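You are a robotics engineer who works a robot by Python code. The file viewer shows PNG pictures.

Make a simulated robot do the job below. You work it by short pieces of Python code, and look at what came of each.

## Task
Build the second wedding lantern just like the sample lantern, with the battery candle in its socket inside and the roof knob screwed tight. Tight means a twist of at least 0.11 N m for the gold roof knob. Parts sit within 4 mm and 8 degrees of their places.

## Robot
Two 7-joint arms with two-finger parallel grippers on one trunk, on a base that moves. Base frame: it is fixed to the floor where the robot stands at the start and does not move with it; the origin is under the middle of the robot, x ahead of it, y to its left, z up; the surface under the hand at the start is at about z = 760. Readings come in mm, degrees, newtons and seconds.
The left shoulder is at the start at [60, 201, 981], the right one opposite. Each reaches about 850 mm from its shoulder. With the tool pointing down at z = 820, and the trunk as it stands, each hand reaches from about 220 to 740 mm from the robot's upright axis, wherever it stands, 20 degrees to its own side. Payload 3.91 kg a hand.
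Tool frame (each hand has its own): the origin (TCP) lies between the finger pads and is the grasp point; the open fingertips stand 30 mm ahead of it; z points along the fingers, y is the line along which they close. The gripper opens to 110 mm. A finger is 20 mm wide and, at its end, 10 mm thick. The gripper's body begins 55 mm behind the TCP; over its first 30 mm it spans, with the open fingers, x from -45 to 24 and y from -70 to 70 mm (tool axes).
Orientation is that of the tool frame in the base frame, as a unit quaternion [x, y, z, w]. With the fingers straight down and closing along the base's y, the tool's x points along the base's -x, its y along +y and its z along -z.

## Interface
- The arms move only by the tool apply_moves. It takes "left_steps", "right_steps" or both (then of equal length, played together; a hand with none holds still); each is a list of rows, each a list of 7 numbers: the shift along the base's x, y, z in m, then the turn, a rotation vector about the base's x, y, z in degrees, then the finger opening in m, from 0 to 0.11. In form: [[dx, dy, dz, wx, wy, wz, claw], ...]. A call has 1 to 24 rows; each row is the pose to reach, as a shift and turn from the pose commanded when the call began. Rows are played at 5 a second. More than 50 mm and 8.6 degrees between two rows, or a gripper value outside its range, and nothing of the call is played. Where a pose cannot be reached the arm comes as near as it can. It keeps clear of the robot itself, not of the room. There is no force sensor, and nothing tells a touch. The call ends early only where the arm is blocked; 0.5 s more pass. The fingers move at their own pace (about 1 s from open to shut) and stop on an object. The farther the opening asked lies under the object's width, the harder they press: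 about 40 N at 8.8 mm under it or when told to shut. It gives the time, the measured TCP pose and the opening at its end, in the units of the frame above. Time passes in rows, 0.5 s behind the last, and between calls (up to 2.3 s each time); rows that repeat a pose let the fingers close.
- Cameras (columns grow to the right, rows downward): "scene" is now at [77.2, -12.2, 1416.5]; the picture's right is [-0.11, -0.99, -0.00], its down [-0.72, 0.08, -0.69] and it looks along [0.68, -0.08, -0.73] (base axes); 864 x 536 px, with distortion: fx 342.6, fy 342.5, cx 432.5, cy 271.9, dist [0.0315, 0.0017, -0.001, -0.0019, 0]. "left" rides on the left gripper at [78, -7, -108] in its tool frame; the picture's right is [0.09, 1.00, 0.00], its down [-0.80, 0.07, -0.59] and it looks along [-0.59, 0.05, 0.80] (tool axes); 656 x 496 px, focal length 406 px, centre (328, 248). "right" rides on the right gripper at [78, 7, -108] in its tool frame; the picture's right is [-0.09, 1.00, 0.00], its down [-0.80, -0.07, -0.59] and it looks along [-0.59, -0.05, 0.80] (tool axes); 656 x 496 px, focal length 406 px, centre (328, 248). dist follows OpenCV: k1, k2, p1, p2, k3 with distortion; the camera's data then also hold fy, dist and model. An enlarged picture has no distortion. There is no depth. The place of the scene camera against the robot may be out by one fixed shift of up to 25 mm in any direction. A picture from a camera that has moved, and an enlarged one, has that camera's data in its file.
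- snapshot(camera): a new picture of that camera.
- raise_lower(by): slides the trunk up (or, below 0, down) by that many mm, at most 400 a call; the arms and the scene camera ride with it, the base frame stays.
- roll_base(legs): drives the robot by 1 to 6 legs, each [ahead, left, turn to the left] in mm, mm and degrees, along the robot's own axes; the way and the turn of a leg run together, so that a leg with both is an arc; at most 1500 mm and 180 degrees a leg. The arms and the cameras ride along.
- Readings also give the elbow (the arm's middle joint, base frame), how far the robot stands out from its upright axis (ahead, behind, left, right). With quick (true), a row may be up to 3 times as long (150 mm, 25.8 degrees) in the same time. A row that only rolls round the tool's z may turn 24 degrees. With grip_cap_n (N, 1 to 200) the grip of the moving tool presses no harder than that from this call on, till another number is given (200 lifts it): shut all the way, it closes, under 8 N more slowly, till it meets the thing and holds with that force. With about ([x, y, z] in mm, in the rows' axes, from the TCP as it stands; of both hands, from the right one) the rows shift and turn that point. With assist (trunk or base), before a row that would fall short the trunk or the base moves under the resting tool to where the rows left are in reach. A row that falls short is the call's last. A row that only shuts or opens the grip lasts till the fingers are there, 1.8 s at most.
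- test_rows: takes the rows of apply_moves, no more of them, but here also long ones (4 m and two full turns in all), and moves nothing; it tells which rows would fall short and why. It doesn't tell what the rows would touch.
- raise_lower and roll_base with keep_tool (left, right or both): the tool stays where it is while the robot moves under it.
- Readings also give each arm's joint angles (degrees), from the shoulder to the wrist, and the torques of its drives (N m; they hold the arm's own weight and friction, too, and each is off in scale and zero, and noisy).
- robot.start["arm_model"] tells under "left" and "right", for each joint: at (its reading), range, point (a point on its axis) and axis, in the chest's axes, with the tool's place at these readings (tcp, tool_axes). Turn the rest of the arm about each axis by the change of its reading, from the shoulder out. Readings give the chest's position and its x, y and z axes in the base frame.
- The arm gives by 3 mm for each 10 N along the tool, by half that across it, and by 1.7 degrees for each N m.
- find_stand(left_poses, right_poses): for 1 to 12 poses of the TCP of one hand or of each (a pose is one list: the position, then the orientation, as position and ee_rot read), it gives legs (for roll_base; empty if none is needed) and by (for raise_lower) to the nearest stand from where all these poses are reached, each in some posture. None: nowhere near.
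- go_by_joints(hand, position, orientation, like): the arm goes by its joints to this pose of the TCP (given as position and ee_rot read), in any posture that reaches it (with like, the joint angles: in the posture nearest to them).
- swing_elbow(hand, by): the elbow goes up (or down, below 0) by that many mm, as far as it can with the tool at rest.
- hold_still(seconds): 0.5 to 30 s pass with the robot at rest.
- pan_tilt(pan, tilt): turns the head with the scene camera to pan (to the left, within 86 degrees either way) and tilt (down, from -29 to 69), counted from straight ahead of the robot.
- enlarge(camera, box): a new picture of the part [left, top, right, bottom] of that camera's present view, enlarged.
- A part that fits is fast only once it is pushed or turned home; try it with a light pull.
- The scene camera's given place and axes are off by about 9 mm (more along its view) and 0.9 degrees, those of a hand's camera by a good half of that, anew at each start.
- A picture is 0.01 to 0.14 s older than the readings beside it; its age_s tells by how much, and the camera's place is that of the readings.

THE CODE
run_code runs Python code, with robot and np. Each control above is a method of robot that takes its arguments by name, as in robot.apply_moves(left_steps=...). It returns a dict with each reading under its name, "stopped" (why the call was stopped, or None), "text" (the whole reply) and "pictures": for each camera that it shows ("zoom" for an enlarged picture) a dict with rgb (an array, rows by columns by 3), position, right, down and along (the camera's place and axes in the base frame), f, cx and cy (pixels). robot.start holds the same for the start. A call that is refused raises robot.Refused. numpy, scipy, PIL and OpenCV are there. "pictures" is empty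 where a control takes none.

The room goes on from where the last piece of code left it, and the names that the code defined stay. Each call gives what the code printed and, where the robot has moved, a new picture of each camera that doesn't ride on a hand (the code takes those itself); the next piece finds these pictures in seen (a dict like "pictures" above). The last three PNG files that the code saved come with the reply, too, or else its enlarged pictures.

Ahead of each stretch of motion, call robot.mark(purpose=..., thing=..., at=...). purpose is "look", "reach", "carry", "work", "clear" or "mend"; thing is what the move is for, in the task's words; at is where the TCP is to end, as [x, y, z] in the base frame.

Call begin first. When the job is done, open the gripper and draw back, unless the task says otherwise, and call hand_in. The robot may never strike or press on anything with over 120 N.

Request:
begin()

```text
The code runs in /workdir/runs/start0.
time_s: 0.0
left_position: [434.2, 100.3, 1048.6]
left_ee_rot: [0.0, 1.0, 0.001, 0.001]
left_finger_gap: 109.9
left_joint angles: [-26.7, 20.7, 0.2, 86.8, -18.2, 82.1, 31.0]
left_joint torques: [-5.28, -7.91, 2.07, -5.22, 0.04, 0.08, 0.09]
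left_elbow: [165.8, 258.6, 1296.1]
right_position: [377.7, -285.9, 1111.7]
right_ee_rot: [0.001, 1.0, 0.001, -0.001]
right_finger_gap: 110.0
right_joint angles: [10.0, 1.0, 16.9, 87.6, -20.2, 93.6, 6.0]
right_joint torques: [-2.2, -6.62, 1.71, -6.18, -0.02, -0.06, 0.03]
right_elbow: [68.4, -321.4, 1300.6]
trunk travel left (down, up): [-425.0, 165.0]
robot x, y, heading: [4.2, -3.5, -0.1]
stands out: [485.0, 287.0, 331.0, 383.0]
chest position: [0.6, 0.8, 979.9]
chest axes: [[1.0, 0.0, -0.0014], [0.0, 1.0, 0.0004], [0.0014, -0.0004, 1.0]]
head pan, tilt: [-6.3, 46.6]
at 0 s; pictures: scene
```

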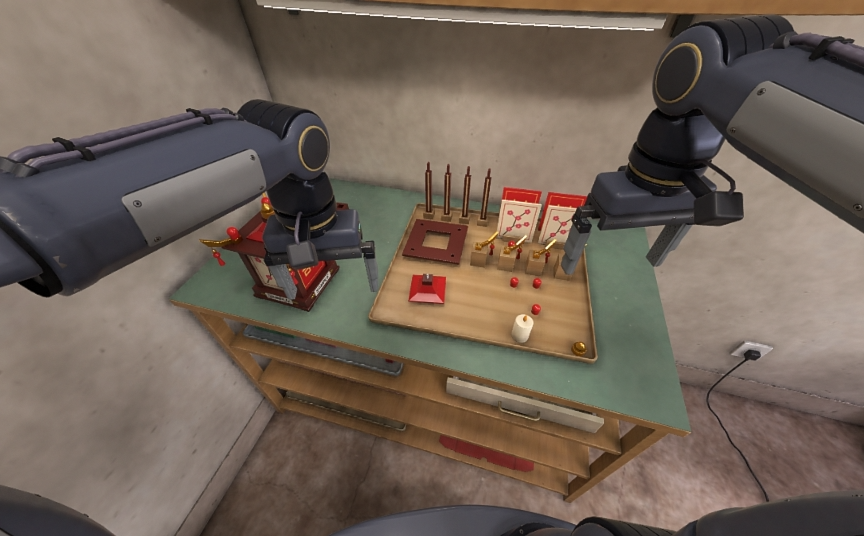

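```python
from PIL import Image
import json
print({k:(v if k not in('pictures',) else list(v)) for k,v in robot.start.items()})
def save(p,name):
    Image.fromarray(p['rgb']).save(name)
z1=robot.enlarge(camera='scene',box=[380,140,620,370])['pictures']['zoom']
print({k:v for k,v in z1.items() if k!='rgb'}, z1['rgb'].shape)
save(z1,'z1.png')
L=robot.snapshot(camera='left')['pictures']['left']; save(L,'L.png')
R=robot.snapshot(camera='right')['pictures']['right']; save(R,'R.png')
```

```text
{'stopped': None, 'text': 'time_s: 0.0\nleft_position: [434.2, 100.3, 1048.6]\nleft_ee_rot: [0.0, 1.0, 0.001, 0.001]\nleft_finger_gap: 109.9\nleft_joint angles: [-26.7, 20.7, 0.2, 86.8, -18.2, 82.1, 31.0]\nleft_joint torques: [-5.28, -7.91, 2.07, -5.22, 0.04, 0.08, 0.09]\nleft_elbow: [165.8, 258.6, 1296.1]\nright_position: [377.7, -285.9, 1111.7]\nright_ee_rot: [0.001, 1.0, 0.001, -0.001]\nright_finger_gap: 110.0\nright_joint angles: [10.0, 1.0, 16.9, 87.6, -20.2, 93.6, 6.0]\nright_joint torques: [-2.2, -6.62, 1.71, -6.18, -0.02, -0.06, 0.03]\nright_elbow: [68.4, -321.4, 1300.6]\ntrunk travel left (down, up): [-425.0, 165.0]\nrobot x, y, heading: [4.2, -3.5, -0.1]\nstands out: [485.0, 287.0, 331.0, 383.0]\nchest position: [0.6, 0.8, 979.9]\nchest axes: [[1.0, 0.0, -0.0014], [0.0, 1.0, 0.0004], [0.0014, -0.0004, 1.0]]\nhead pan, tilt: [-6.3, 46.6]', 'time_s': 0.0, 'left_position': [434.2, 100.3, 1048.6], 'left_ee_rot': [0.0, 1.0, 0.001, 0.001], 'left_finger_gap': 109.9, 'left_joint angles': [-26.7, 20.7, 0.2, 86.8, -18.2, 82.1, 31.0], 'left_joint torques': [-5.28, -7.91, 2.07, -5.22, 0.04, 0.08, 0.09], 'left_elbow': [165.8, 258.6, 1296.1], 'right_position': [377.7, -285.9, 1111.7], 'right_ee_rot': [0.001, 1.0, 0.001, -0.001], 'right_finger_gap': 110.0, 'right_joint angles': [10.0, 1.0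, 16.9, 87.6, -20.2, 93.6, 6.0], 'right_joint torques': [-2.2, -6.62, 1.71, -6.18, -0.02, -0.06, 0.03], 'right_elbow': [68.4, -321.4, 1300.6], 'trunk travel left (down, up)': [-425.0, 165.0], 'robot x, y, heading': [4.2, -3.5, -0.1], 'stands out': [485.0, 287.0, 331.0, 383.0], 'chest position': [0.6, 0.8, 979.9], 'chest axes': [[1.0, 0.0, -0.0014], [0.0, 1.0, 0.0004], [0.0014, -0.0004, 1.0]], 'head pan, tilt': [-6.3, 46.6], 'pictures': ['scene', 'right', 'left'], 'arm_model': {'left': {'at': [-26.71, 20.75, 0.2, 86.84, -18.18, 82.09, 30.96], 'range': [[-129.0, 129.0], [-84.0, 118.0], [-147.0, 147.0], [2.0, 152.0], [-164.0, 164.0], [-115.0, 115.0], [-172.0, 172.0]], 'point': [[58.8, 146.6, -150.9], [58.6, 201.8, 0.2], [90.6, 219.2, 94.9], [165.1, 259.8, 315.7], [250.0, 208.9, 302.3], [430.4, 100.9, 273.8], [430.6, 101.0, 203.8]], 'axis': [[-0.0013, 0.3433, 0.9392], [0.4499, 0.839, -0.306], [-0.3151, -0.1715, -0.9334], [0.4529, 0.8372, -0.3067], [-0.8501, 0.5092, 0.1345], [0.5141, 0.8577, 0.0026], [-0.004, -0.0006, 1.0]], 'slides': [False, False, False, False, False, False, False], 'tcp': [431.2, 101.0, 68.8], 'tool_axes': [[-1.0, -0.0004, -0.004], [-0.0004, 1.0, 0.0006], [0.004, 0.0006, -1.0]]}, 'right': {'at': [10.01, 1.03, 16.9, 87.63, -20.23, 93.63, 6.0], 'range': [[-129.0, 129.0], [-84.0, 118.0], [-147.0, 147.0], [2.0, 152.0], [-164.0, 164.0], [-115.0, 115.0], [-172.0, 172.0]], 'point': [[58.8, -145.9, -150.8], [58.6, -201.0, 0.4], [60.3, -236.0, 95.5], [64.1, -317.7, 317.5], [163.2, -307.3, 324.1], [373.8, -285.2, 337.9], [373.9, -285.2, 267.9]], 'axis': [[0.0013, 0.3425, -0.9395], [0.1734, 0.9252, 0.3375], [0.0163, -0.3454, 0.9383], [-0.1204, 0.9309, 0.3448], [0.9924, 0.1042, 0.0652], [-0.1044, 0.9945, -0.0003], [0.0018, -0.0001, -1.0]], 'slides': [False, False, False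, False, False, False, False], 'tcp': [374.1, -285.3, 132.9], 'tool_axes': [[-1.0, 0.0001, -0.0018], [0.0001, 1.0, -0.0001], [0.0018, -0.0001, -1.0]]}}}
{'position': array([  77.2,  -12.2, 1416.5]), 'right': array([-1.098e-01, -9.940e-01, -3.000e-04]), 'down': array([-0.7235,  0.0801, -0.6856]), 'along': array([ 0.6815, -0.0751, -0.728 ]), 'f': 804.3, 'cx': 274.9, 'cy': 307.7, 'age_s': 0.098} (538, 864, 3)
at 0 s; pictures: z1.png, L.png, R.png
```

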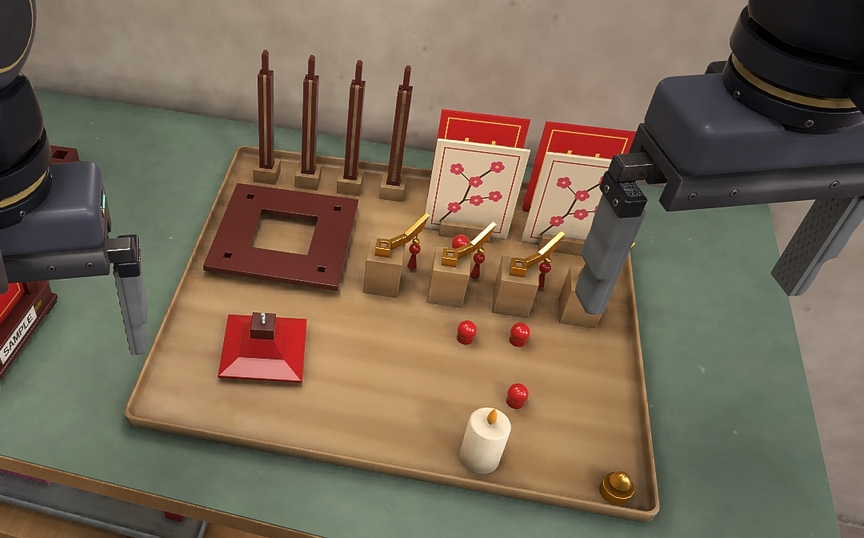

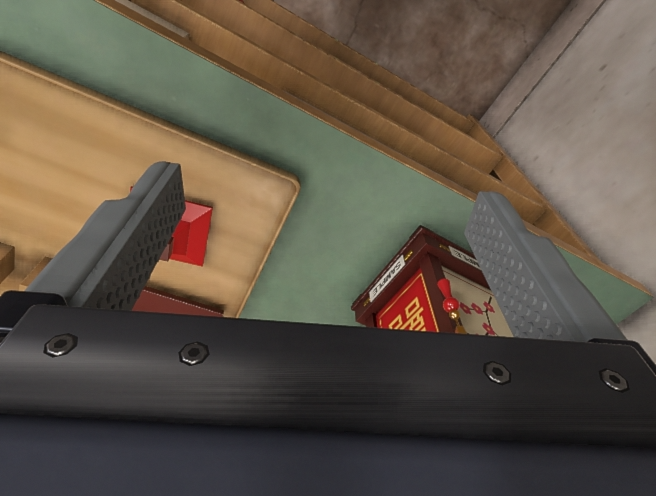

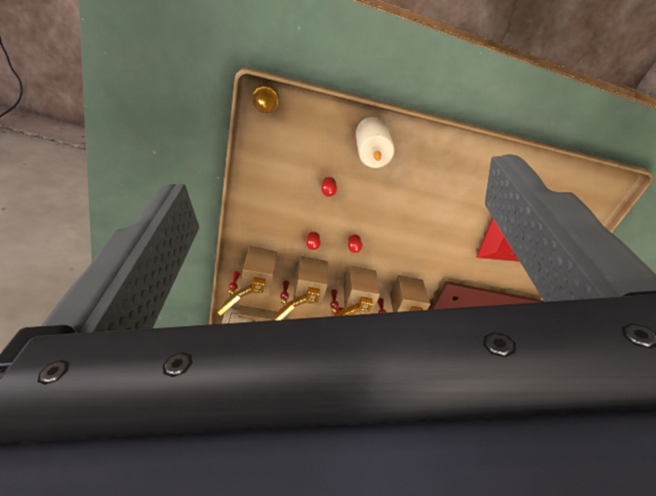

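```python
def zoom(cam,box,name=None):
    p=robot.enlarge(camera=cam,box=box)['pictures']['zoom']
    if name: save(p,name)
    return p
z2=zoom('scene',[190,170,400,330],'z2.png')
z3=zoom('scene',[395,150,515,270],'z3.png')
z4=zoom('scene',[465,175,605,295],'z4.png')
```

```text
at 0 s; pictures: z2.png, z3.png, z4.png
```

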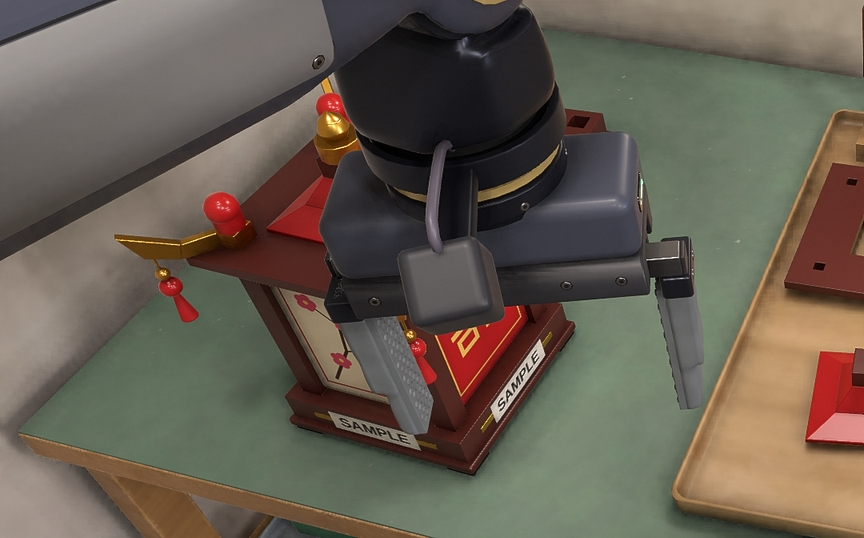

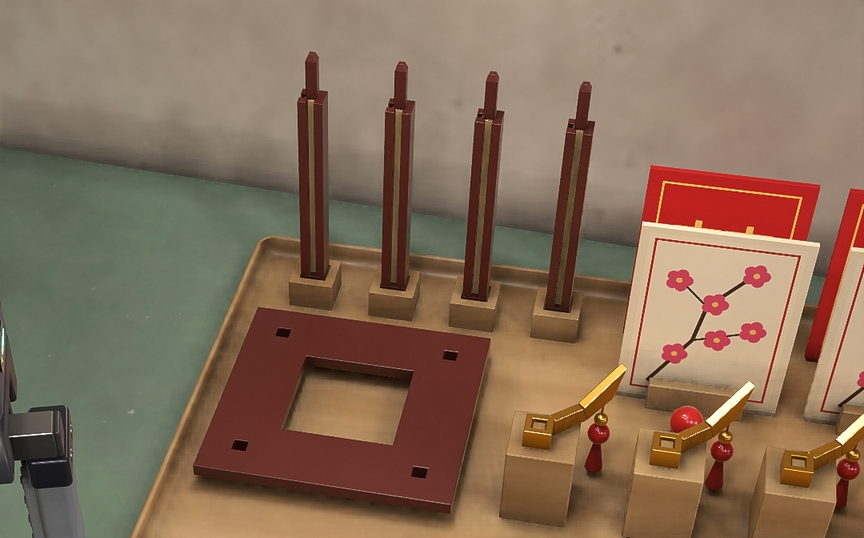

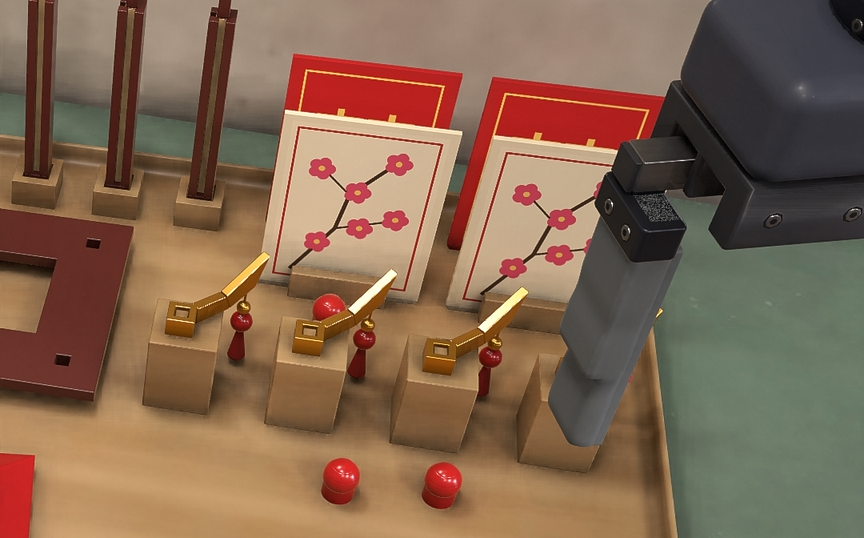

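```python
import cv2
from scipy.spatial.transform import Rotation as Rot
S0=robot.start['pictures']['scene']
print({k:v for k,v in S0.items() if k!='rgb'})
print({k:v for k,v in L.items() if k!='rgb'})
def ray(p,u,v):
    if 'dist' in p and p['dist'] is not None:
        K=np.array([[p['f'],0,p['cx']],[0,p.get('fy',p['f']),p['cy']],[0,0,1]])
        x,y=cv2.undistortPoints(np.array([[[u,v]]],float),K,np.array(p['dist'],float))[0,0]
    else:
        x,y=(u-p['cx'])/p['f'],(v-p['cy'])/p['f']
    d=np.array(p['along'])+x*np.array(p['right'])+y*np.array(p['down'])
    return np.array(p['position'],float),d/np.linalg.norm(d)
def onz(p,u,v,z):
    o,d=ray(p,u,v); return o+d*(z-o[2])/d[2]
def tri(obs):
    A=np.zeros((3,3));b=np.zeros(3);rs=[]
    for p,u,v in obs:
        o,d=ray(p,u,v);M=np.eye(3)-np.outer(d,d);A+=M;b+=M@o;rs.append((o,M))
    X=np.linalg.solve(A,b)
    return X,[round(float(np.linalg.norm(M@(X-o))),1) for o,M in rs]
np.set_printoptions(precision=1,suppress=True,linewidth=160)
for n,(u,v) in dict(tabFL=(170,300),tabFR=(690,432),tabBR=(645,228),tabB=(335,182),trayFL=(370,319),trayFR=(597,360),trayBL=(418,205),sampleFR=(310,310),sampleFL=(256,296),sampleBR=(339,270),post1=(429,218),post4=(483,225),panel=(517,242),candle=(521,339),knob=(579,349),roof=(427,292),frame=(436,243)).items():
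    print(n,onz(S0,u,v,760))
print(tri([(z1,618,486),(R,265,99)]))
print(tri([(z1,493,415),(R,377,156)]))
print(tri([(z1,517,393),(R,329,186)]))
print(tri([(z1,220,377),(L,212,207)]), tri([(z1,302,381),(L,212,207)]))
```

```text
{'position': array([  77.2,  -12.2, 1416.5]), 'right': array([-1.098e-01, -9.940e-01, -3.000e-04]), 'down': array([-0.7235,  0.0801, -0.6856]), 'along': array([ 0.6815, -0.0751, -0.728 ]), 'f': 342.6, 'cx': 432.5, 'cy': 271.9, 'fy': 342.5, 'dist': array([ 0.0315,  0.0017, -0.001 , -0.0019,  0.    ]), 'model': 'radial', 'age_s': 0.098}
{'position': array([ 356.7,   91.9, 1156.1]), 'right': array([-0.0878,  0.9962,  0.0012]), 'down': array([0.7995, 0.0698, 0.5967]), 'along': array([ 0.5943,  0.0534, -0.8024]), 'f': 406.0, 'cx': 328.0, 'cy': 248.0, 'age_s': 0.123}
tabFL [668.3 554.6 760. ]
tabFR [ 246.4 -498.   760. ]
tabBR [ 799.2 -724.5  760. ]
tabB [1154.4  208.8  760. ]
trayFL [558.1  81.  760. ]
trayFR [ 399.9 -396.7  760. ]
trayBL [990.9 -66.1 760. ]
sampleFR [600.2 222.2 760. ]
sampleFL [658.4 357.5 760. ]
sampleBR [725.6 164.3 760. ]
post1 [920.1 -94.3 760. ]
post4 [ 868.2 -252.8  760. ]
panel [ 781.9 -333.4  760. ]
candle [ 466.8 -252.7  760. ]
knob [ 429.  -369.8  760. ]
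roof [624.8 -58.7 760. ]
frame [ 803.5 -102.3  760. ]
(array([ 420. , -358. ,  782.9]), [1.5, 1.5])
(array([ 468.1, -246.3,  841.4]), [1.2, 1.2])
(array([ 525.2, -298.5,  789.6]), [0.4, 0.4])
(array([595.9, -13.6, 768.7]), [2.5, 2.5]) (array([ 844.7, -130.1,  401.3]), [18.2, 18.2])
at 0 s; pictures: none, as the robot has not moved
```

```python
robot.mark(purpose='look',thing='shelf and wall round the sample lantern',at=[434,100,1049])
r=robot.pan_tilt(pan=5,tilt=18)
print(r['text'])
S1=r['pictures'].get('scene')
```

```text
time_s: 1.3
left_position: [434.3, 100.6, 1048.4]
left_ee_rot: [0.0, 1.0, 0.001, 0.0]
left_finger_gap: 109.9
left_joint angles: [-26.7, 20.8, 0.2, 86.8, -18.2, 82.1, 30.9]
left_joint torques: [-5.45, -8.18, 2.14, -5.15, 0.04, 0.07, 0.11]
left_elbow: [165.8, 258.6, 1296.1]
right_position: [377.8, -286.2, 1112.0]
right_ee_rot: [0.001, 1.0, 0.002, -0.001]
right_finger_gap: 110.0
right_joint angles: [10.0, 1.1, 16.9, 87.5, -20.2, 93.7, 5.9]
right_joint torques: [-2.25, -6.47, 1.96, -6.15, -0.04, -0.05, 0.02]
right_elbow: [68.4, -321.4, 1300.6]
trunk travel left (down, up): [-425.0, 165.0]
robot x, y, heading: [4.2, -3.5, -0.1]
stands out: [485.0, 287.0, 331.0, 383.0]
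chest position: [0.6, 0.8, 979.9]
chest axes: [[1.0, 0.0, -0.0014], [0.0, 1.0, 0.0004], [0.0014, -0.0004, 1.0]]
head pan, tilt: [5.0, 18.1]
at 1 s; pictures: scene
```

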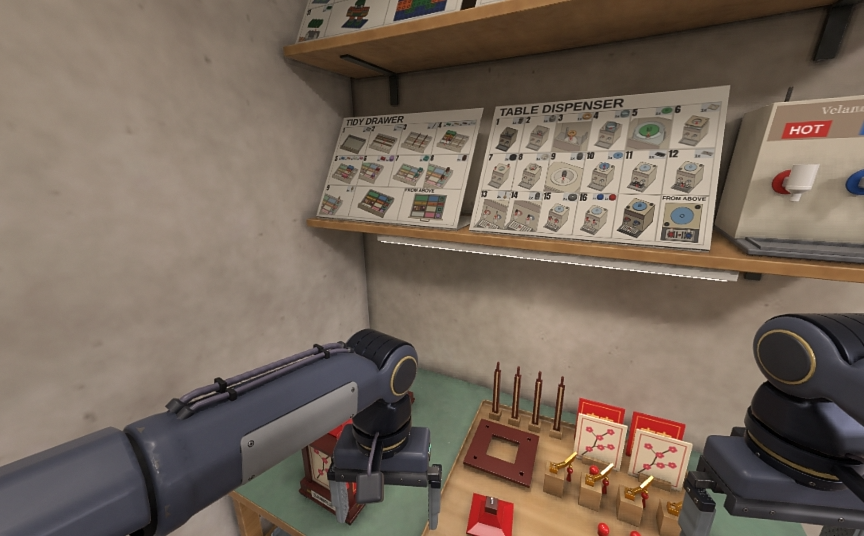

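```python
S1=seen['scene']
print({k:v for k,v in S1.items() if k!='rgb'})
U=np.array([0.928,-0.371,0]);V=np.array([0.371,0.928,0])
def onplane(p,u,v,n,c):
    o,d=ray(p,u,v); return o+d*(c-o@n)/(d@n)
def uvz(X): return np.array([X@U,X@V,X[2]])
for n,(u,v) in dict(bracket=(752,279),corner_low=(367,330),corner_shelf=(366,236),tabback=(460,376)).items():
    print(n,uvz(onplane(S1,u,v,U,1020)))
for z in (1200,1230,1260,1290):
    print(z,[uvz(onz(S1,u,v,z)) for u,v in [(310,224),(600,258),(860,281),(380,240),(735,279)]])
print(tri([(S0,258,5),(S1,379,240)]),tri([(S0,661,29),(S1,736,280)]))
a=zoom('scene',[280,190,580,400],'a.png')
b=zoom('scene',[560,190,864,400],'b.png')
```

```text
{'position': array([ 100.8,   10.6, 1476.3]), 'right': array([ 0.1, -1. , -0. ]), 'down': array([-0.3, -0. , -1. ]), 'along': array([ 0.9,  0.1, -0.3]), 'f': 342.6, 'cx': 432.5, 'cy': 271.9, 'fy': 342.5, 'dist': array([ 0.,  0., -0., -0.,  0.]), 'model': 'radial', 'age_s': 0.126}
bracket [1020.  -242.  1229.6]
corner_low [1020.   794.4  861.5]
corner_shelf [1020.   771.7 1226.2]
tabback [1020.   412.3  778.1]
1200 [array([1207.7, 1222.6, 1200. ]), array([1177.3,   46.4, 1200. ]), array([1217.8, -480.2, 1200. ]), array([1085.5,  761.4, 1200. ]), array([1114.2, -242.2, 1200. ])]
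1230 [array([1086.3, 1095. , 1230. ]), array([1059.2,   46.5, 1230. ]), array([1095.3, -422.9, 1230. ]), array([ 977.4,  683.8, 1230. ]), array([1003. , -210.8, 1230. ])]
1260 [array([ 964.9,  967.4, 1260. ]), array([ 941.1,   46.6, 1260. ]), array([ 972.8, -365.6, 1260. ]), array([ 869.3,  606.3, 1260. ]), array([ 891.7, -179.4, 1260. ])]
1290 [array([ 843.5,  839.8, 1290. ]), array([ 823. ,   46.7, 1290. ]), array([ 850.3, -308.4, 1290. ]), array([ 761.1,  528.8, 1290. ]), array([ 780.5, -147.9, 1290. ])]
(array([ 984.9,  235. , 1269.5]), [3.8, 3.8]) (array([ 733.8, -475.3, 1266.1]), [3.0, 3.0])
at 1 s; pictures: a.png, b.png
```

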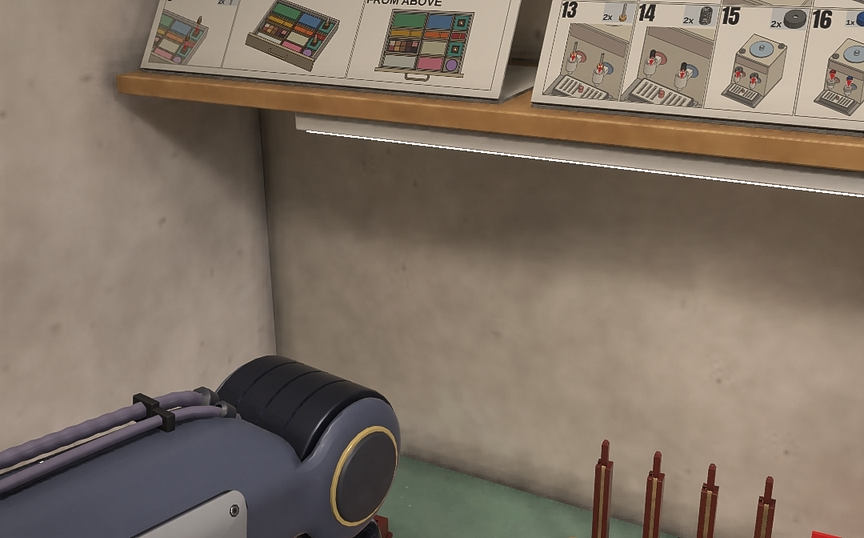

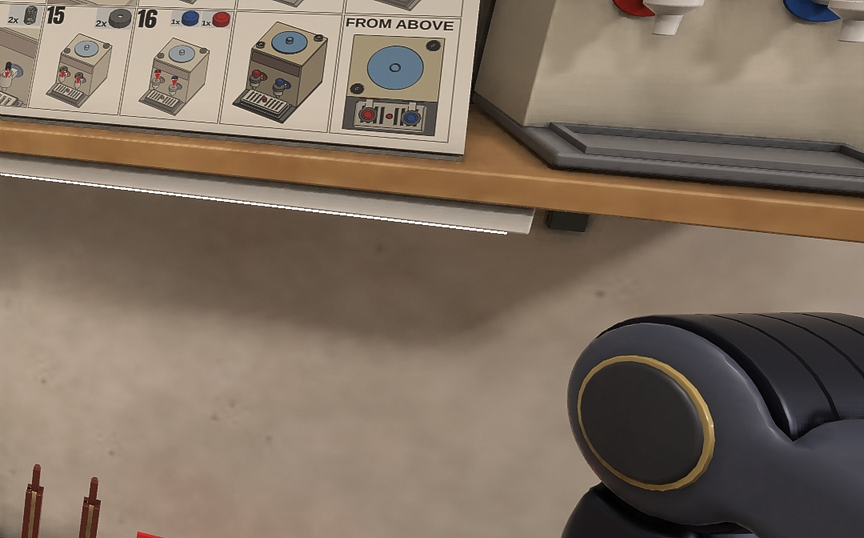

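```python
robot.mark(purpose='look',thing='room between the base and the table',at=[434,100,1049])
r=robot.pan_tilt(pan=0,tilt=69)
print(r['text'][-300:])
Rz=lambda a: Rot.from_euler('z',a,degrees=True)
Q0=Rot.from_quat([0,1,0,0])
for hand in('left','right'):
    for P in ([912,-93,900],[860,-250,900],[930,250,950]):
        kw={hand+'_poses':[P+list((Rz(-20)*Q0).as_quat())]}
        try:
            f=robot.find_stand(**kw); print(hand,P,f['text'])
        except Exception as e: print(e)
```

```text
ight_elbow: [68.4, -321.4, 1300.6]
trunk travel left (down, up): [-425.0, 165.0]
robot x, y, heading: [4.2, -3.5, -0.1]
stands out: [485.0, 287.0, 331.0, 383.0]
chest position: [0.6, 0.8, 979.9]
chest axes: [[1.0, 0.0, -0.0014], [0.0, 1.0, 0.0004], [0.0014, -0.0004, 1.0]]
head pan, tilt: [0.0, 68.7]
left [912, -93, 900] legs: [[150.0, 75.0, 0.0], [0.0, 0.0, -90.0]]
by: 100.0
left [860, -250, 900] legs: [[150.0, 75.0, 0.0], [0.0, 0.0, -90.0]]
by: 100.0
left [930, 250, 950] legs: [[150.0, 150.0, 0.0], [0.0, 0.0, -60.0]]
by: 100.0
right [912, -93, 900] legs: [[150.0, 75.0, 0.0], [0.0, 0.0, 60.0]]
by: 100.0
right [860, -250, 900] legs: [[150.0, 75.0, 0.0], [0.0, 0.0, 30.0]]
by: 100.0
right [930, 250, 950] legs: [[1050.0, 900.0, 0.0]]
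by: 0.0
at 3 s; pictures: scene
```

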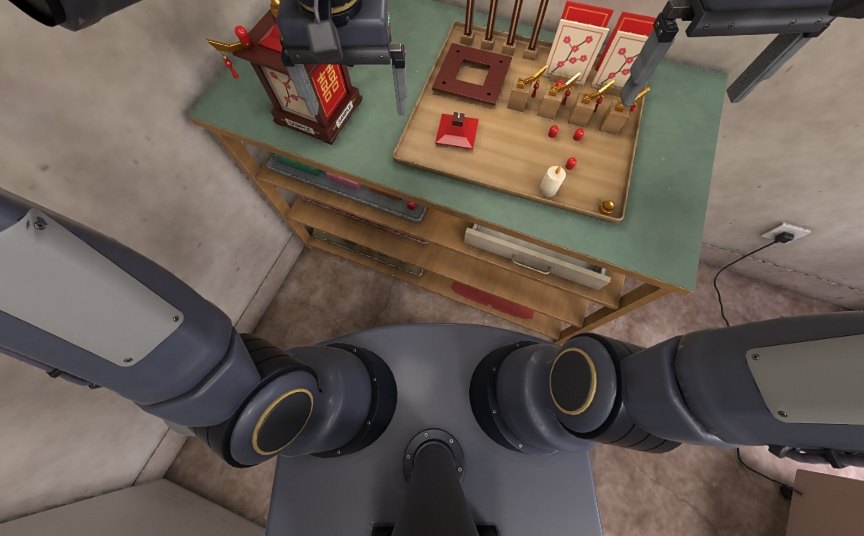

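```python
S2=seen['scene']
from scipy.spatial.transform import Slerp
state={}
cmd={}
def upd(r):
    state.update({k:v for k,v in r.items() if k not in('pictures','text')})
    return r
def meas(h): return np.array(state[h+'_position'],float),Rot.from_quat(state[h+'_ee_rot'])
def sync(h,grip=None):
    p,R_=meas(h); g=cmd[h][2] if (grip is None and h in cmd) else grip
    cmd[h]=[p,R_,g]
upd(r); sync('left',110); sync('right',110)
def brief(h):
    p,R_=meas(h); e=(R_*cmd[h][1].inv()).as_rotvec(degrees=True)
    print(h,'t',state['time_s'],'pos',p,'err',p-cmd[h][0],'rot err',e,'gap',state[h+'_finger_gap'],'J',state[h+'_joint angles'],'T',state[h+'_joint torques'],'elbow',state[h+'_elbow'],'stopped',state.get('stopped'))
def plan(h,wps,step=42,astep=7.5,ease=True):
    """wps: list of (pos,Rot or None,grip or None[,step]); gives absolute poses, a row each"""
    p0,R0,g0=cmd[h]; out=[]
    for i,w in enumerate(wps):
        p1=p0 if w[0] is None else np.array(w[0],float); R1=R0 if w[1] is None else w[1]; g1=g0 if w[2] is None else w[2]
        st=w[3] if len(w)>3 else step
        rv=(R1*R0.inv()).as_rotvec(degrees=True)
        n=max(1,int(np.ceil(max(np.linalg.norm(p1-p0)/st,np.linalg.norm(rv)/astep)-1e-6)))
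        for k in range(1,n+1):
            s=k/n
            out.append((p0+(p1-p0)*s,Rot.from_rotvec(rv*s,degrees=True)*R0,g0+(g1-g0)*s))
        p0,R0,g0=p1,R1,g1
    return out
def torows(h,poses):
    p0,R0,g0=cmd[h]
    return [list((p-p0)/1000)+list((R_*R0.inv()).as_rotvec(degrees=True))+[float(np.clip(g,0,110))/1000] for p,R_,g in poses]
def play(PL,quiet=False,**kw):
    """PL: {hand: poses}"""
    n=max(len(v) for v in PL.values())
    PL={h:v+[v[-1]]*(n-len(v)) for h,v in PL.items()}
    i=0
    while i<n:
        m=min(24,n-i)
        if n-i>24 and n-i<30: m=(n-i+1)//2
        a={h+'_steps':torows(h,v[i:i+m]) for h,v in PL.items()}
        r=upd(robot.apply_moves(**a,**kw))
        for h,v in PL.items(): cmd[h]=list(v[i+m-1])
        if r['stopped']:
            print('STOPPED',r['text']); 
            for h in PL: sync(h)
            break
        i+=m
    if not quiet:
        for h in PL: brief(h)
    return r
def go(h,wps,step=42,astep=7.5,**kw): return play({h:plan(h,wps,step,astep)},**kw)
def test(h,wps):
    ps=plan(h,wps,step=1e4,astep=1e4)
    t=robot.test_rows(**{h+'_steps':torows(h,ps)}); print(t['text']); return t
def snap(c,name=None):
    p=robot.snapshot(camera=c)['pictures'][c]
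    if name: save(p,name)
    return p
test('left',[([300,400,1100],Rz(10)*Q0,110)])
```

```text
every row is in reach
at 3 s; pictures: scene
```

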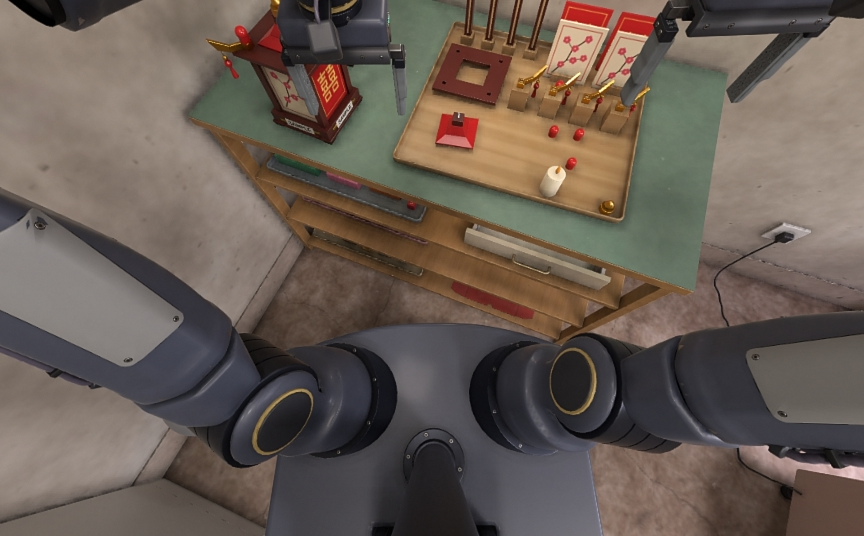

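```python
Ry=lambda a: Rot.from_euler('y',a,degrees=True)
Rx=lambda a: Rot.from_euler('x',a,degrees=True)
robot.mark(purpose='look',thing='sample lantern and second base',at=[370,450,1090])
go('left',[([370,450,1090],Rz(-22)*Ry(-22)*Q0,110)])
r=upd(robot.pan_tilt(pan=0,tilt=42))
print(state['stands out'])
S3=r['pictures']['scene']
L3=snap('left','L.png')
z5=zoom('scene',[220,170,420,340],'a.png')
```

```text
left t 5.2 pos [ 370.5  449.6 1086.6] err [ 0.5 -0.4 -3.4] rot err [-0.3 -0.   0.3] gap 109.9 J [1.9, -4.6, -29.0, 87.2, -0.9, 73.8, -56.6] T [-3.09, -4.39, 2.53, -5.44, 0.38, -0.15, 0.13] elbow [34.1, 317.6, 1297.7] stopped None
[422.0, 287.0, 536.0, 382.0]
Traceback (most recent call last):
  File "code8", line 7, in <module>
    S3=r['pictures']['scene']
       ~~~~~~~~~~~~~^^^^^^^^^
KeyError: 'scene'
at 6 s; pictures: scene
```

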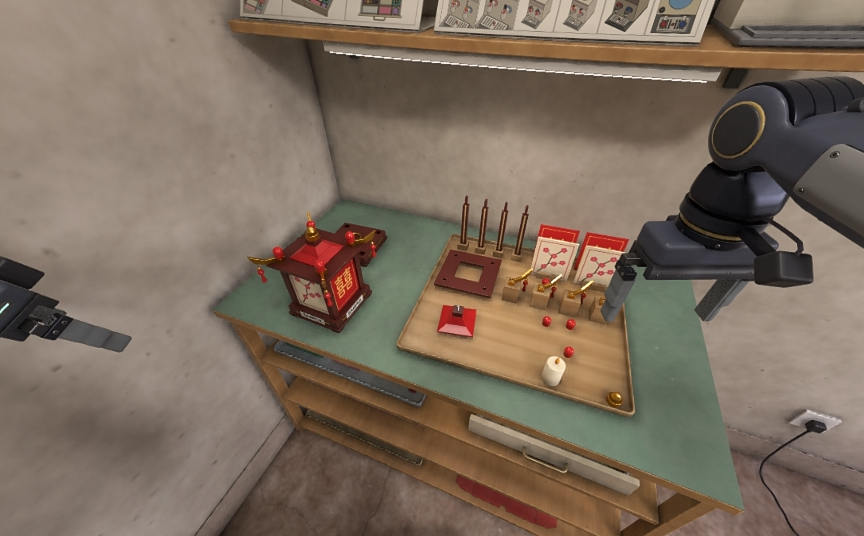

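```python
S3=seen['scene']
L3=snap('left','L.png')
z5=zoom('scene',[235,200,405,340],'a.png')
z6=zoom('scene',[300,200,410,280],'b.png')
```

```text
at 6 s; pictures: L.png, a.png, b.png
```

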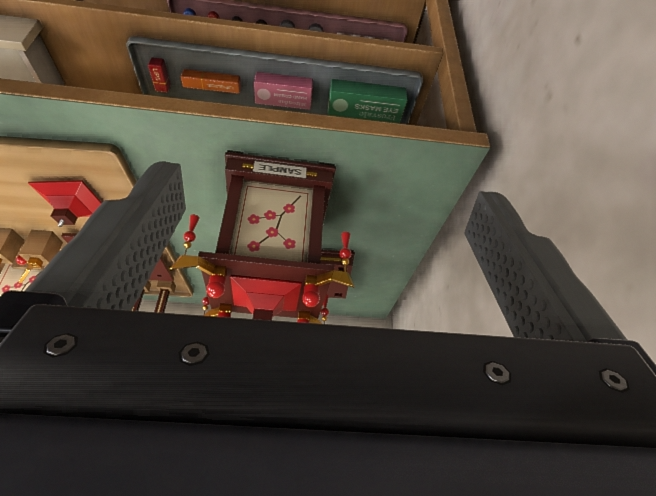

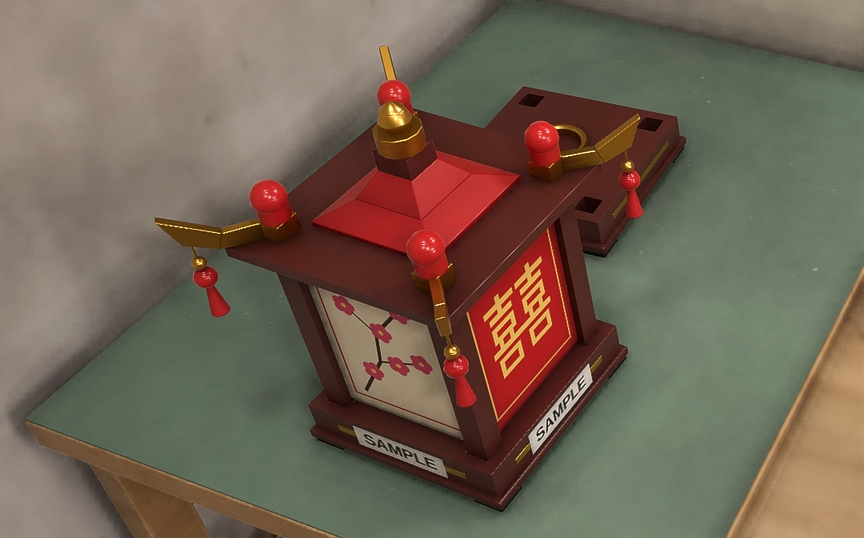

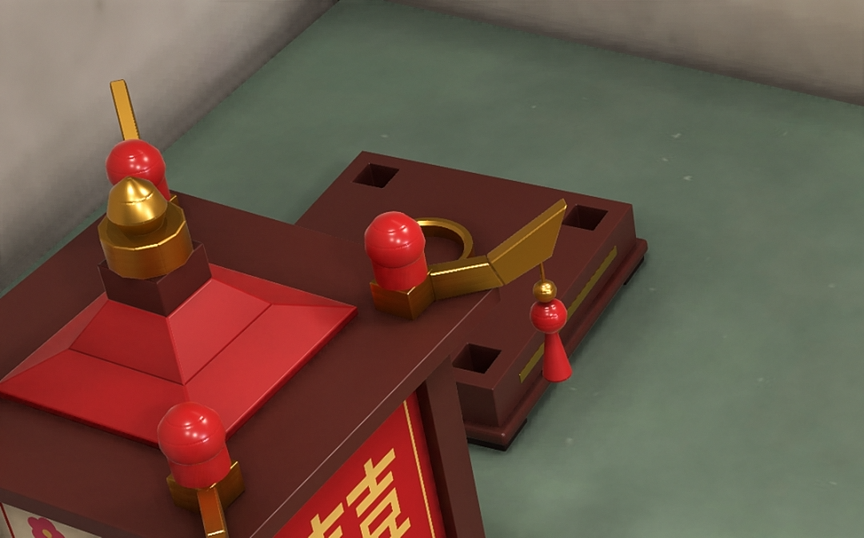

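```python
def up(p):  # hand pictures turned upright for viewing
    q=dict(p); h,w=p['rgb'].shape[:2]
    q['rgb']=np.ascontiguousarray(p['rgb'][::-1,::-1]); q['right']=-np.array(p['right']); q['down']=-np.array(p['down']); q['cx']=w-1-p['cx']; q['cy']=h-1-p['cy']
    return q
lz=zoom('left',[165,140,375,330],'a.png')
print({k:v for k,v in lz.items() if k!='rgb'},lz['rgb'].shape)
print({k:v for k,v in z5.items() if k!='rgb'},z5['rgb'].shape)
z7=zoom('scene',[455,190,545,270],'b.png')
z8=zoom('scene',[495,255,635,335],'c.png')
```

```text
{'position': array([ 264.8,  486.1, 1159.8]), 'right': array([ 0.3,  1. , -0. ]), 'down': array([ 0.5, -0.1,  0.9]), 'along': array([ 0.8, -0.3, -0.5]), 'f': 1059.8, 'cx': 479.4, 'cy': 281.9, 'age_s': 0.114} (496, 656, 3)
{'position': array([  82.9,    0.4, 1425.2]), 'right': array([-0., -1.,  0.]), 'down': array([-0.7, -0. , -0.7]), 'along': array([ 0.7, -0. , -0.7]), 'f': 1317.9, 'cx': 859.2, 'cy': 275.7, 'age_s': 0.123} (538, 864, 3)
at 6 s; pictures: a.png, b.png, c.png
```

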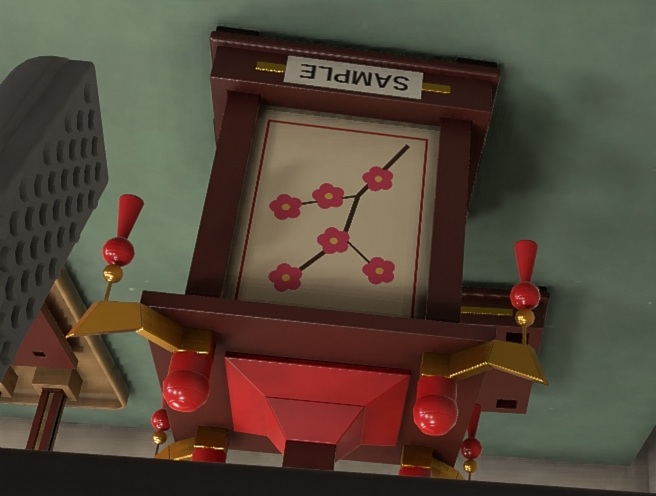

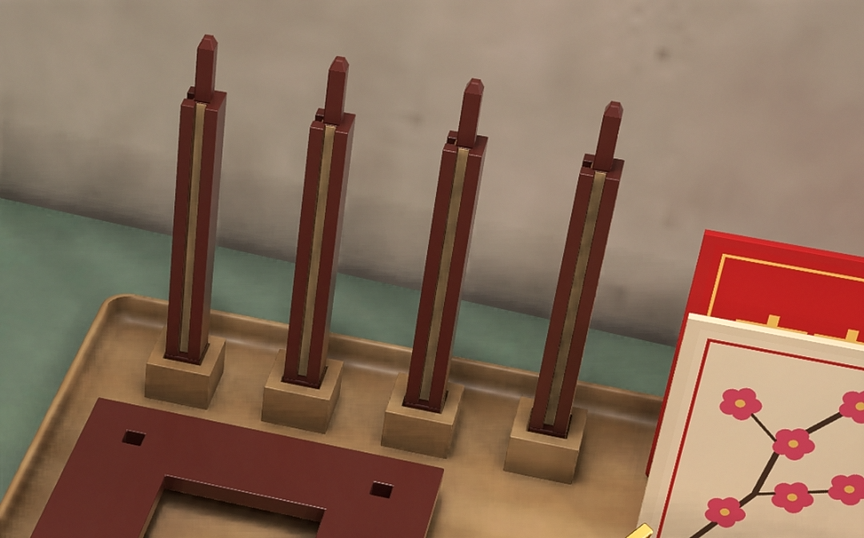

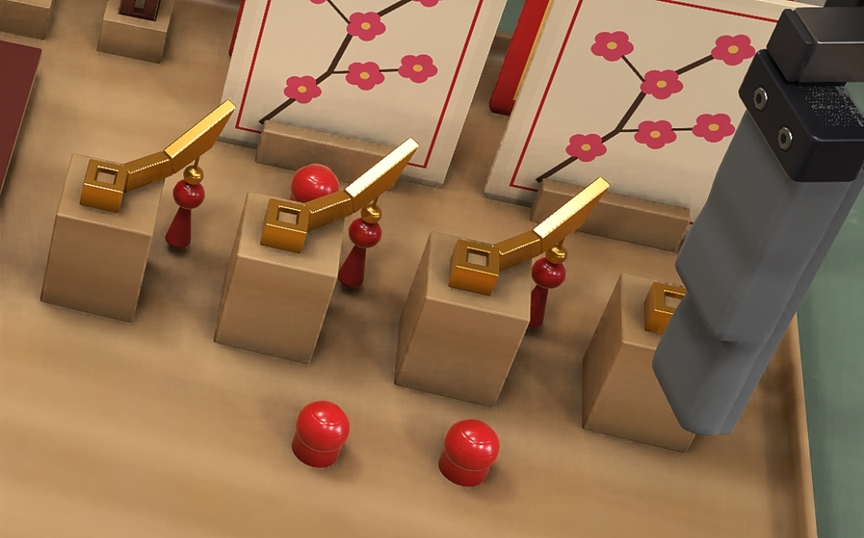

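```python
pts=dict(capFL=((268,197),(435,415)),capFR=((426,248),(186,390)),beadFL=((204,278),(525,297)),beadFR=((454,366),(118,251)),
 tipFL=((157,219),(547,382)),frameFLtop=((229,249),None),roofFL=((313,221),(409,374)),flower=((380,333),(333,241)),flower2=((373,369),(377,179)),flower3=((422,365),(285,207)),
 baseFLtop=((308,404),(492,112)),baseFRtop=((494,472),(211,77)),baseFLbot=((311,433),(500,66)),baseFRbot=((500,504),(211,33)))
P={}
for n,(a,b) in pts.items():
    if b is None: continue
    X,e=tri([(z5,*a),(lz,*b)]);P[n]=X;print(n,X,uvz(X),e)
print('cap pitch',np.linalg.norm(P['capFL']-P['capFR']),'base',np.linalg.norm(P['baseFLtop']-P['baseFRtop']))
zt=P['baseFLtop'][2]
for n,(u,v) in dict(BL=(377,175),BR=(586,216),FR=(476,357),cBL=(364,152),cBR=(632,203),cFR=(494,390)).items():
    for z in (785,795):
        X=onz(z6,u,v,z);print(n,X,uvz(X))
X,e=tri([(z5,394,102),(z2,333,112)]);print('knobtip',X,e)
```

```text
capFL [664.7 334.1 962.7] [492.9 556.6 962.7] [3.1, 3.1]
capFR [621.9 234.6 960.8] [490.1 448.4 960.8] [2.3, 2.3]
beadFL [647.6 378.8 917.5] [460.4 591.8 917.5] [3.8, 3.8]
beadFR [577.4 218.5 914.9] [454.7 417.  914.9] [1.9, 1.9]
tipFL [646.  389.5 961.8] [455.  601.1 961.8] [3.0, 3.0]
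roofFL [672.2 317.6 937.8] [506.  544.1 937.8] [2.3, 2.3]
flower [642.1 285.2 877.3] [490.1 502.9 877.3] [2.9, 2.9]
flower2 [650.  301.1 837.7] [491.5 520.6 837.7] [2.5, 2.5]
flower3 [632.8 261.8 859.6] [490.1 477.7 859.6] [2.8, 2.8]
baseFLtop [660.6 356.4 795.9] [480.8 575.8 795.9] [3.6, 3.6]
baseFRtop [604.4 225.  793. ] [477.4 433.  793. ] [1.8, 1.8]
baseFLbot [658.2 361.1 768.7] [476.8 579.2 768.7] [2.5, 2.5]
baseFRbot [597.9 224.3 769.1] [471.7 429.9 769.1] [1.3, 1.3]
cap pitch 108.28997785021191 base 142.9452490881837
BL [1013.3  278.5  785. ] [837.  634.3 785. ]
BL [998.7 274.1 795. ] [825.1 624.9 795. ]
BR [979.3 173.1 785. ] [844.6 524.  785. ]
BR [965.3 170.4 795. ] [832.6 516.3 795. ]
FR [873.3 209.1 785. ] [732.8 518.  785. ]
FR [860.9 205.9 795. ] [722.6 510.4 795. ]
cBL [1033.   288.5  785. ] [851.6 651.  785. ]
cBL [1018.2  284.   795. ] [839.5 641.3 795. ]
cBR [989.9 152.4 785. ] [862.1 508.7 785. ]
cBR [975.8 150.1 795. ] [849.8 501.3 795. ]
cFR [850.6 197.9 785. ] [716.  499.2 785. ]
cFR [838.6 194.8 795. ] [706.  491.9 795. ]
knobtip [803.4 306.8 927.6] [0.1, 0.1]
at 6 s; pictures: none, as the robot has not moved
```

```python
def W(u,v,z): return U*u+V*v+np.array([0,0,z])
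qd=lambda a:list((Rz(a)*Q0).as_quat())
sets={'base+post':[W(825,625,950),W(891,87,930)],
 'base+panel1':[W(825,625,950),W(850,-20,880)],
 'base+red1':[W(825,625,950),W(895,-20,880)],
 'red2':[W(895,-150,880)],
 'far':[W(930,250,900)],'far2':[W(950,250,900)],'far3':[W(970,250,900)],'far4':[W(990,250,900)]}
for n,ps in sets.items():
    f=robot.find_stand(left_poses=[list(p)+qd(-22) for p in ps])
    l=f.get('legs')
    print(n,f['text'].replace('\n',' '), uvz(np.array([l[0][0],l[0][1],0])) if l else None)
for n,(u,v,z) in dict(post1=(206,42,935),post4=(613,107,935)).items(): print(n,uvz(onz(z7,u,v,z)))
for n,(u,v) in dict(h1=(145,396),h1r=(207,406),h4=(504,470),h4r=(573,482)).items(): print(n,uvz(onz(z7,u,v,766)))
for n,(u,v) in dict(f1R=(443,184),f2L=(485,193),r2L=(490,108),e1=(42,300),e4=(583,428),cap=(317,455),cap2=(463,474)).items(): print(n,uvz(onz(z8,u,v,766)))
# table edge
print(uvz(onz(S3,213,312,760)),uvz(onz(S3,742,508,760)),uvz(onz(L3,488,146,760)),uvz(onz(L3,5,95,760)))
```

```text
base+post legs: None by: None None
base+panel1 legs: None by: None None
base+red1 legs: None by: None None
red2 legs: [[225.0, -825.0, 0.0]] by: 0.0 [ 514.9 -682.1    0. ]
far legs: None by: None None
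far2 legs: None by: None None
far3 legs: None by: None None
far4 legs: [[1200.0, -900.0, 0.0], [0.0, 0.0, 15.0]] by: 100.0 [1447.5 -390.     0. ]
post1 [909.4 261.1 935. ]
post4 [921.   93.5 935. ]
h1 [879.5 269.2 766. ]
h1r [883.  240.5 766. ]
h4 [888.5 104.6 766. ]
h4r [891.7  74.6 766. ]
f1R [854.5 -58.1 766. ]
f2L [855.4 -76.  766. ]
r2L [915.3 -73.1 766. ]
e1 [718.5  91.4 766. ]
e4 [ 730.  -124.1  766. ]
cap [676.8 -28.  766. ]
cap2 [688.3 -82.1 766. ]
[413.  761.5 760. ] [ 418.1 -370.   760. ] [429.7 775.  760. ] [416.7 173.2 760. ]
at 6 s; pictures: scene
```

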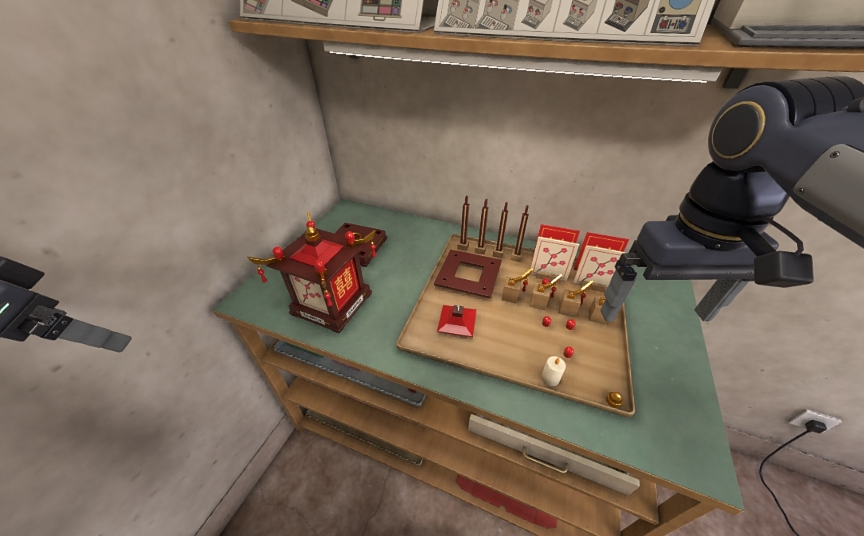

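```python
AM=robot.start['arm_model']
def fk(h,q,full=False):
    m=AM[h]; R_=np.eye(3); t=np.zeros(3); pts=[];axs=[]
    for i in range(7):
        p=np.array(m['point'][i]);a=np.array(m['axis'][i]);a=a/np.linalg.norm(a)
        pts.append(R_@p+t);axs.append(R_@a)
        Ri=Rot.from_rotvec(a*np.radians(q[i]-m['at'][i])).as_matrix()
        t=R_@(p-Ri@p)+t; R_=R_@Ri
    tcp=R_@np.array(m['tcp'])+t; Rt=R_@np.array(m['tool_axes']).T
    return (tcp,Rt,np.array(pts),np.array(axs)) if full else (tcp,Rt)
q=list(AM['left']['at'])
for e in (2,10,20,30,40,50,60):
    q[3]=e; tcp,Rt,pts_,ax=fk('left',q,True); print(e,np.linalg.norm(pts_[5]-pts_[1]))
tcp,Rt=fk('left',state['left_joint angles']); C=np.array(state['chest axes']).T
print(C@tcp+state['chest position'],state['left_position'],cmd['left'][0])
# oracle probes for the room of the base
for u in (880,890,900,910,920):
  for v in (100,250,400,550):
    f=robot.find_stand(left_poses=[list(W(u,v,900))+qd(-22)])
    l=f.get('legs')
    print(u,v,f['text'].replace('\n',' '), uvz(np.array([l[0][0],l[0][1],0])) if l else None)
```

```text
2 649.9770320660853
10 647.606994272543
20 640.2176281854574
30 627.9640789445687
40 610.9400991814456
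50 589.2760085491243
60 563.1377788844961
[ 369.7  450.2 1088.4] [370.8, 449.4, 1087.1] [ 370.  450. 1090.]
880 100 legs: [[150.0, 75.0, 0.0], [0.0, 0.0, -90.0]] by: 100.0 [111.4 125.2   0. ]
880 250 legs: [[150.0, 75.0, 0.0], [0.0, 0.0, -90.0]] by: 100.0 [111.4 125.2   0. ]
880 400 legs: [[150.0, 75.0, 0.0], [0.0, 0.0, -60.0]] by: 100.0 [111.4 125.2   0. ]
880 550 legs: None by: None None
890 100 legs: [[150.0, 75.0, 0.0], [0.0, 0.0, -90.0]] by: 100.0 [111.4 125.2   0. ]
890 250 legs: [[150.0, 75.0, 0.0], [0.0, 0.0, -90.0]] by: 100.0 [111.4 125.2   0. ]
890 400 legs: None by: None None
890 550 legs: None by: None None
900 100 legs: [[150.0, 75.0, 0.0], [0.0, 0.0, -90.0]] by: 100.0 [111.4 125.2   0. ]
900 250 legs: [[150.0, 75.0, 0.0], [0.0, 0.0, -90.0]] by: 100.0 [111.4 125.2   0. ]
900 400 legs: None by: None None
900 550 legs: None by: None None
910 100 legs: [[150.0, 75.0, 0.0], [0.0, 0.0, -90.0]] by: 100.0 [111.4 125.2   0. ]
910 250 legs: [[150.0, 75.0, 0.0], [0.0, 0.0, -90.0]] by: 100.0 [111.4 125.2   0. ]
910 400 legs: None by: None None
910 550 legs: None by: None None
920 100 legs: [[150.0, 75.0, 0.0], [0.0, 0.0, -90.0]] by: 100.0 [111.4 125.2   0. ]
920 250 legs: [[150.0, 75.0, 0.0], [0.0, 0.0, -90.0]] by: 100.0 [111.4 125.2   0. ]
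920 400 legs: None by: None None
920 550 legs: None by: None None
at 6 s; pictures: scene
```

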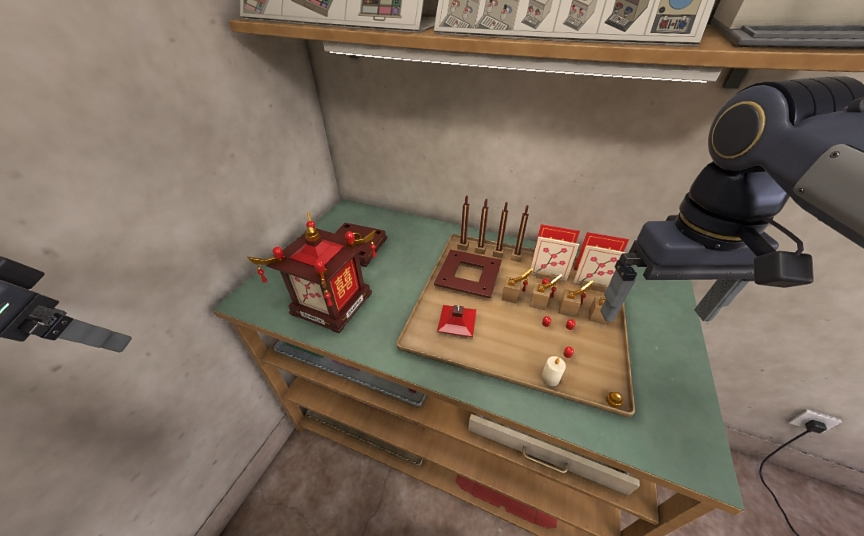

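```python
robot.mark(purpose='look',thing='room for turning the base',at=[370,450,1090])
r=upd(robot.pan_tilt(pan=-86,tilt=42))
```

```text
at 8 s; pictures: scene
```

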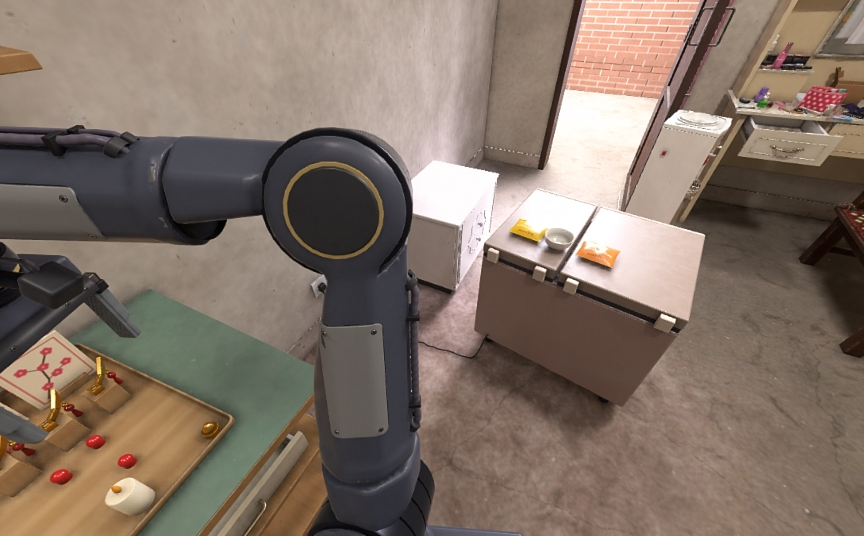

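```python
robot.mark(purpose='reach',thing='stand at the table for the candle and the posts',at=list(W(673,103,1090)))
r=upd(robot.roll_base(legs=[[0,0,-88],[-191,205,0]]))
print(r['text'])
r=upd(robot.pan_tilt(pan=72,tilt=42))
sync('left');sync('right')
print(uvz(np.array(state['chest position'])),uvz(meas('left')[0]))
```

```text
time_s: 14.4
left_position: [665.9, -147.7, 1086.5]
left_ee_rot: [0.796, 0.574, -0.155, 0.11]
left_finger_gap: 109.9
left_joint angles: [1.8, -4.6, -28.9, 87.1, -1.1, 73.8, -56.3]
left_joint torques: [-2.46, -4.03, 2.27, -5.46, 0.47, -0.1, 0.09]
left_elbow: [515.7, 180.3, 1297.2]
right_position: [-68.5, -196.0, 1111.7]
right_ee_rot: [0.687, 0.727, 0.001, 0.0]
right_finger_gap: 110.0
right_joint angles: [10.0, 1.2, 16.9, 87.6, -20.2, 93.7, 6.0]
right_joint torques: [-2.43, -6.35, 1.87, -6.24, -0.01, -0.06, 0.0]
right_elbow: [-117.9, 110.2, 1295.6]
trunk travel left (down, up): [-425.0, 165.0]
robot x, y, heading: [194.0, 197.9, -86.8]
stands out: [422.0, 287.0, 536.0, 382.0]
chest position: [197.0, 196.2, 980.6]
chest axes: [[0.057, -0.9984, -0.0008], [0.9984, 0.057, -0.0004], [0.0004, -0.0008, 1.0]]
head pan, tilt: [-85.9, 42.1]
[110.  254.9 980.6] [ 672.6  109.7 1086.5]
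at 17 s; pictures: scene
```

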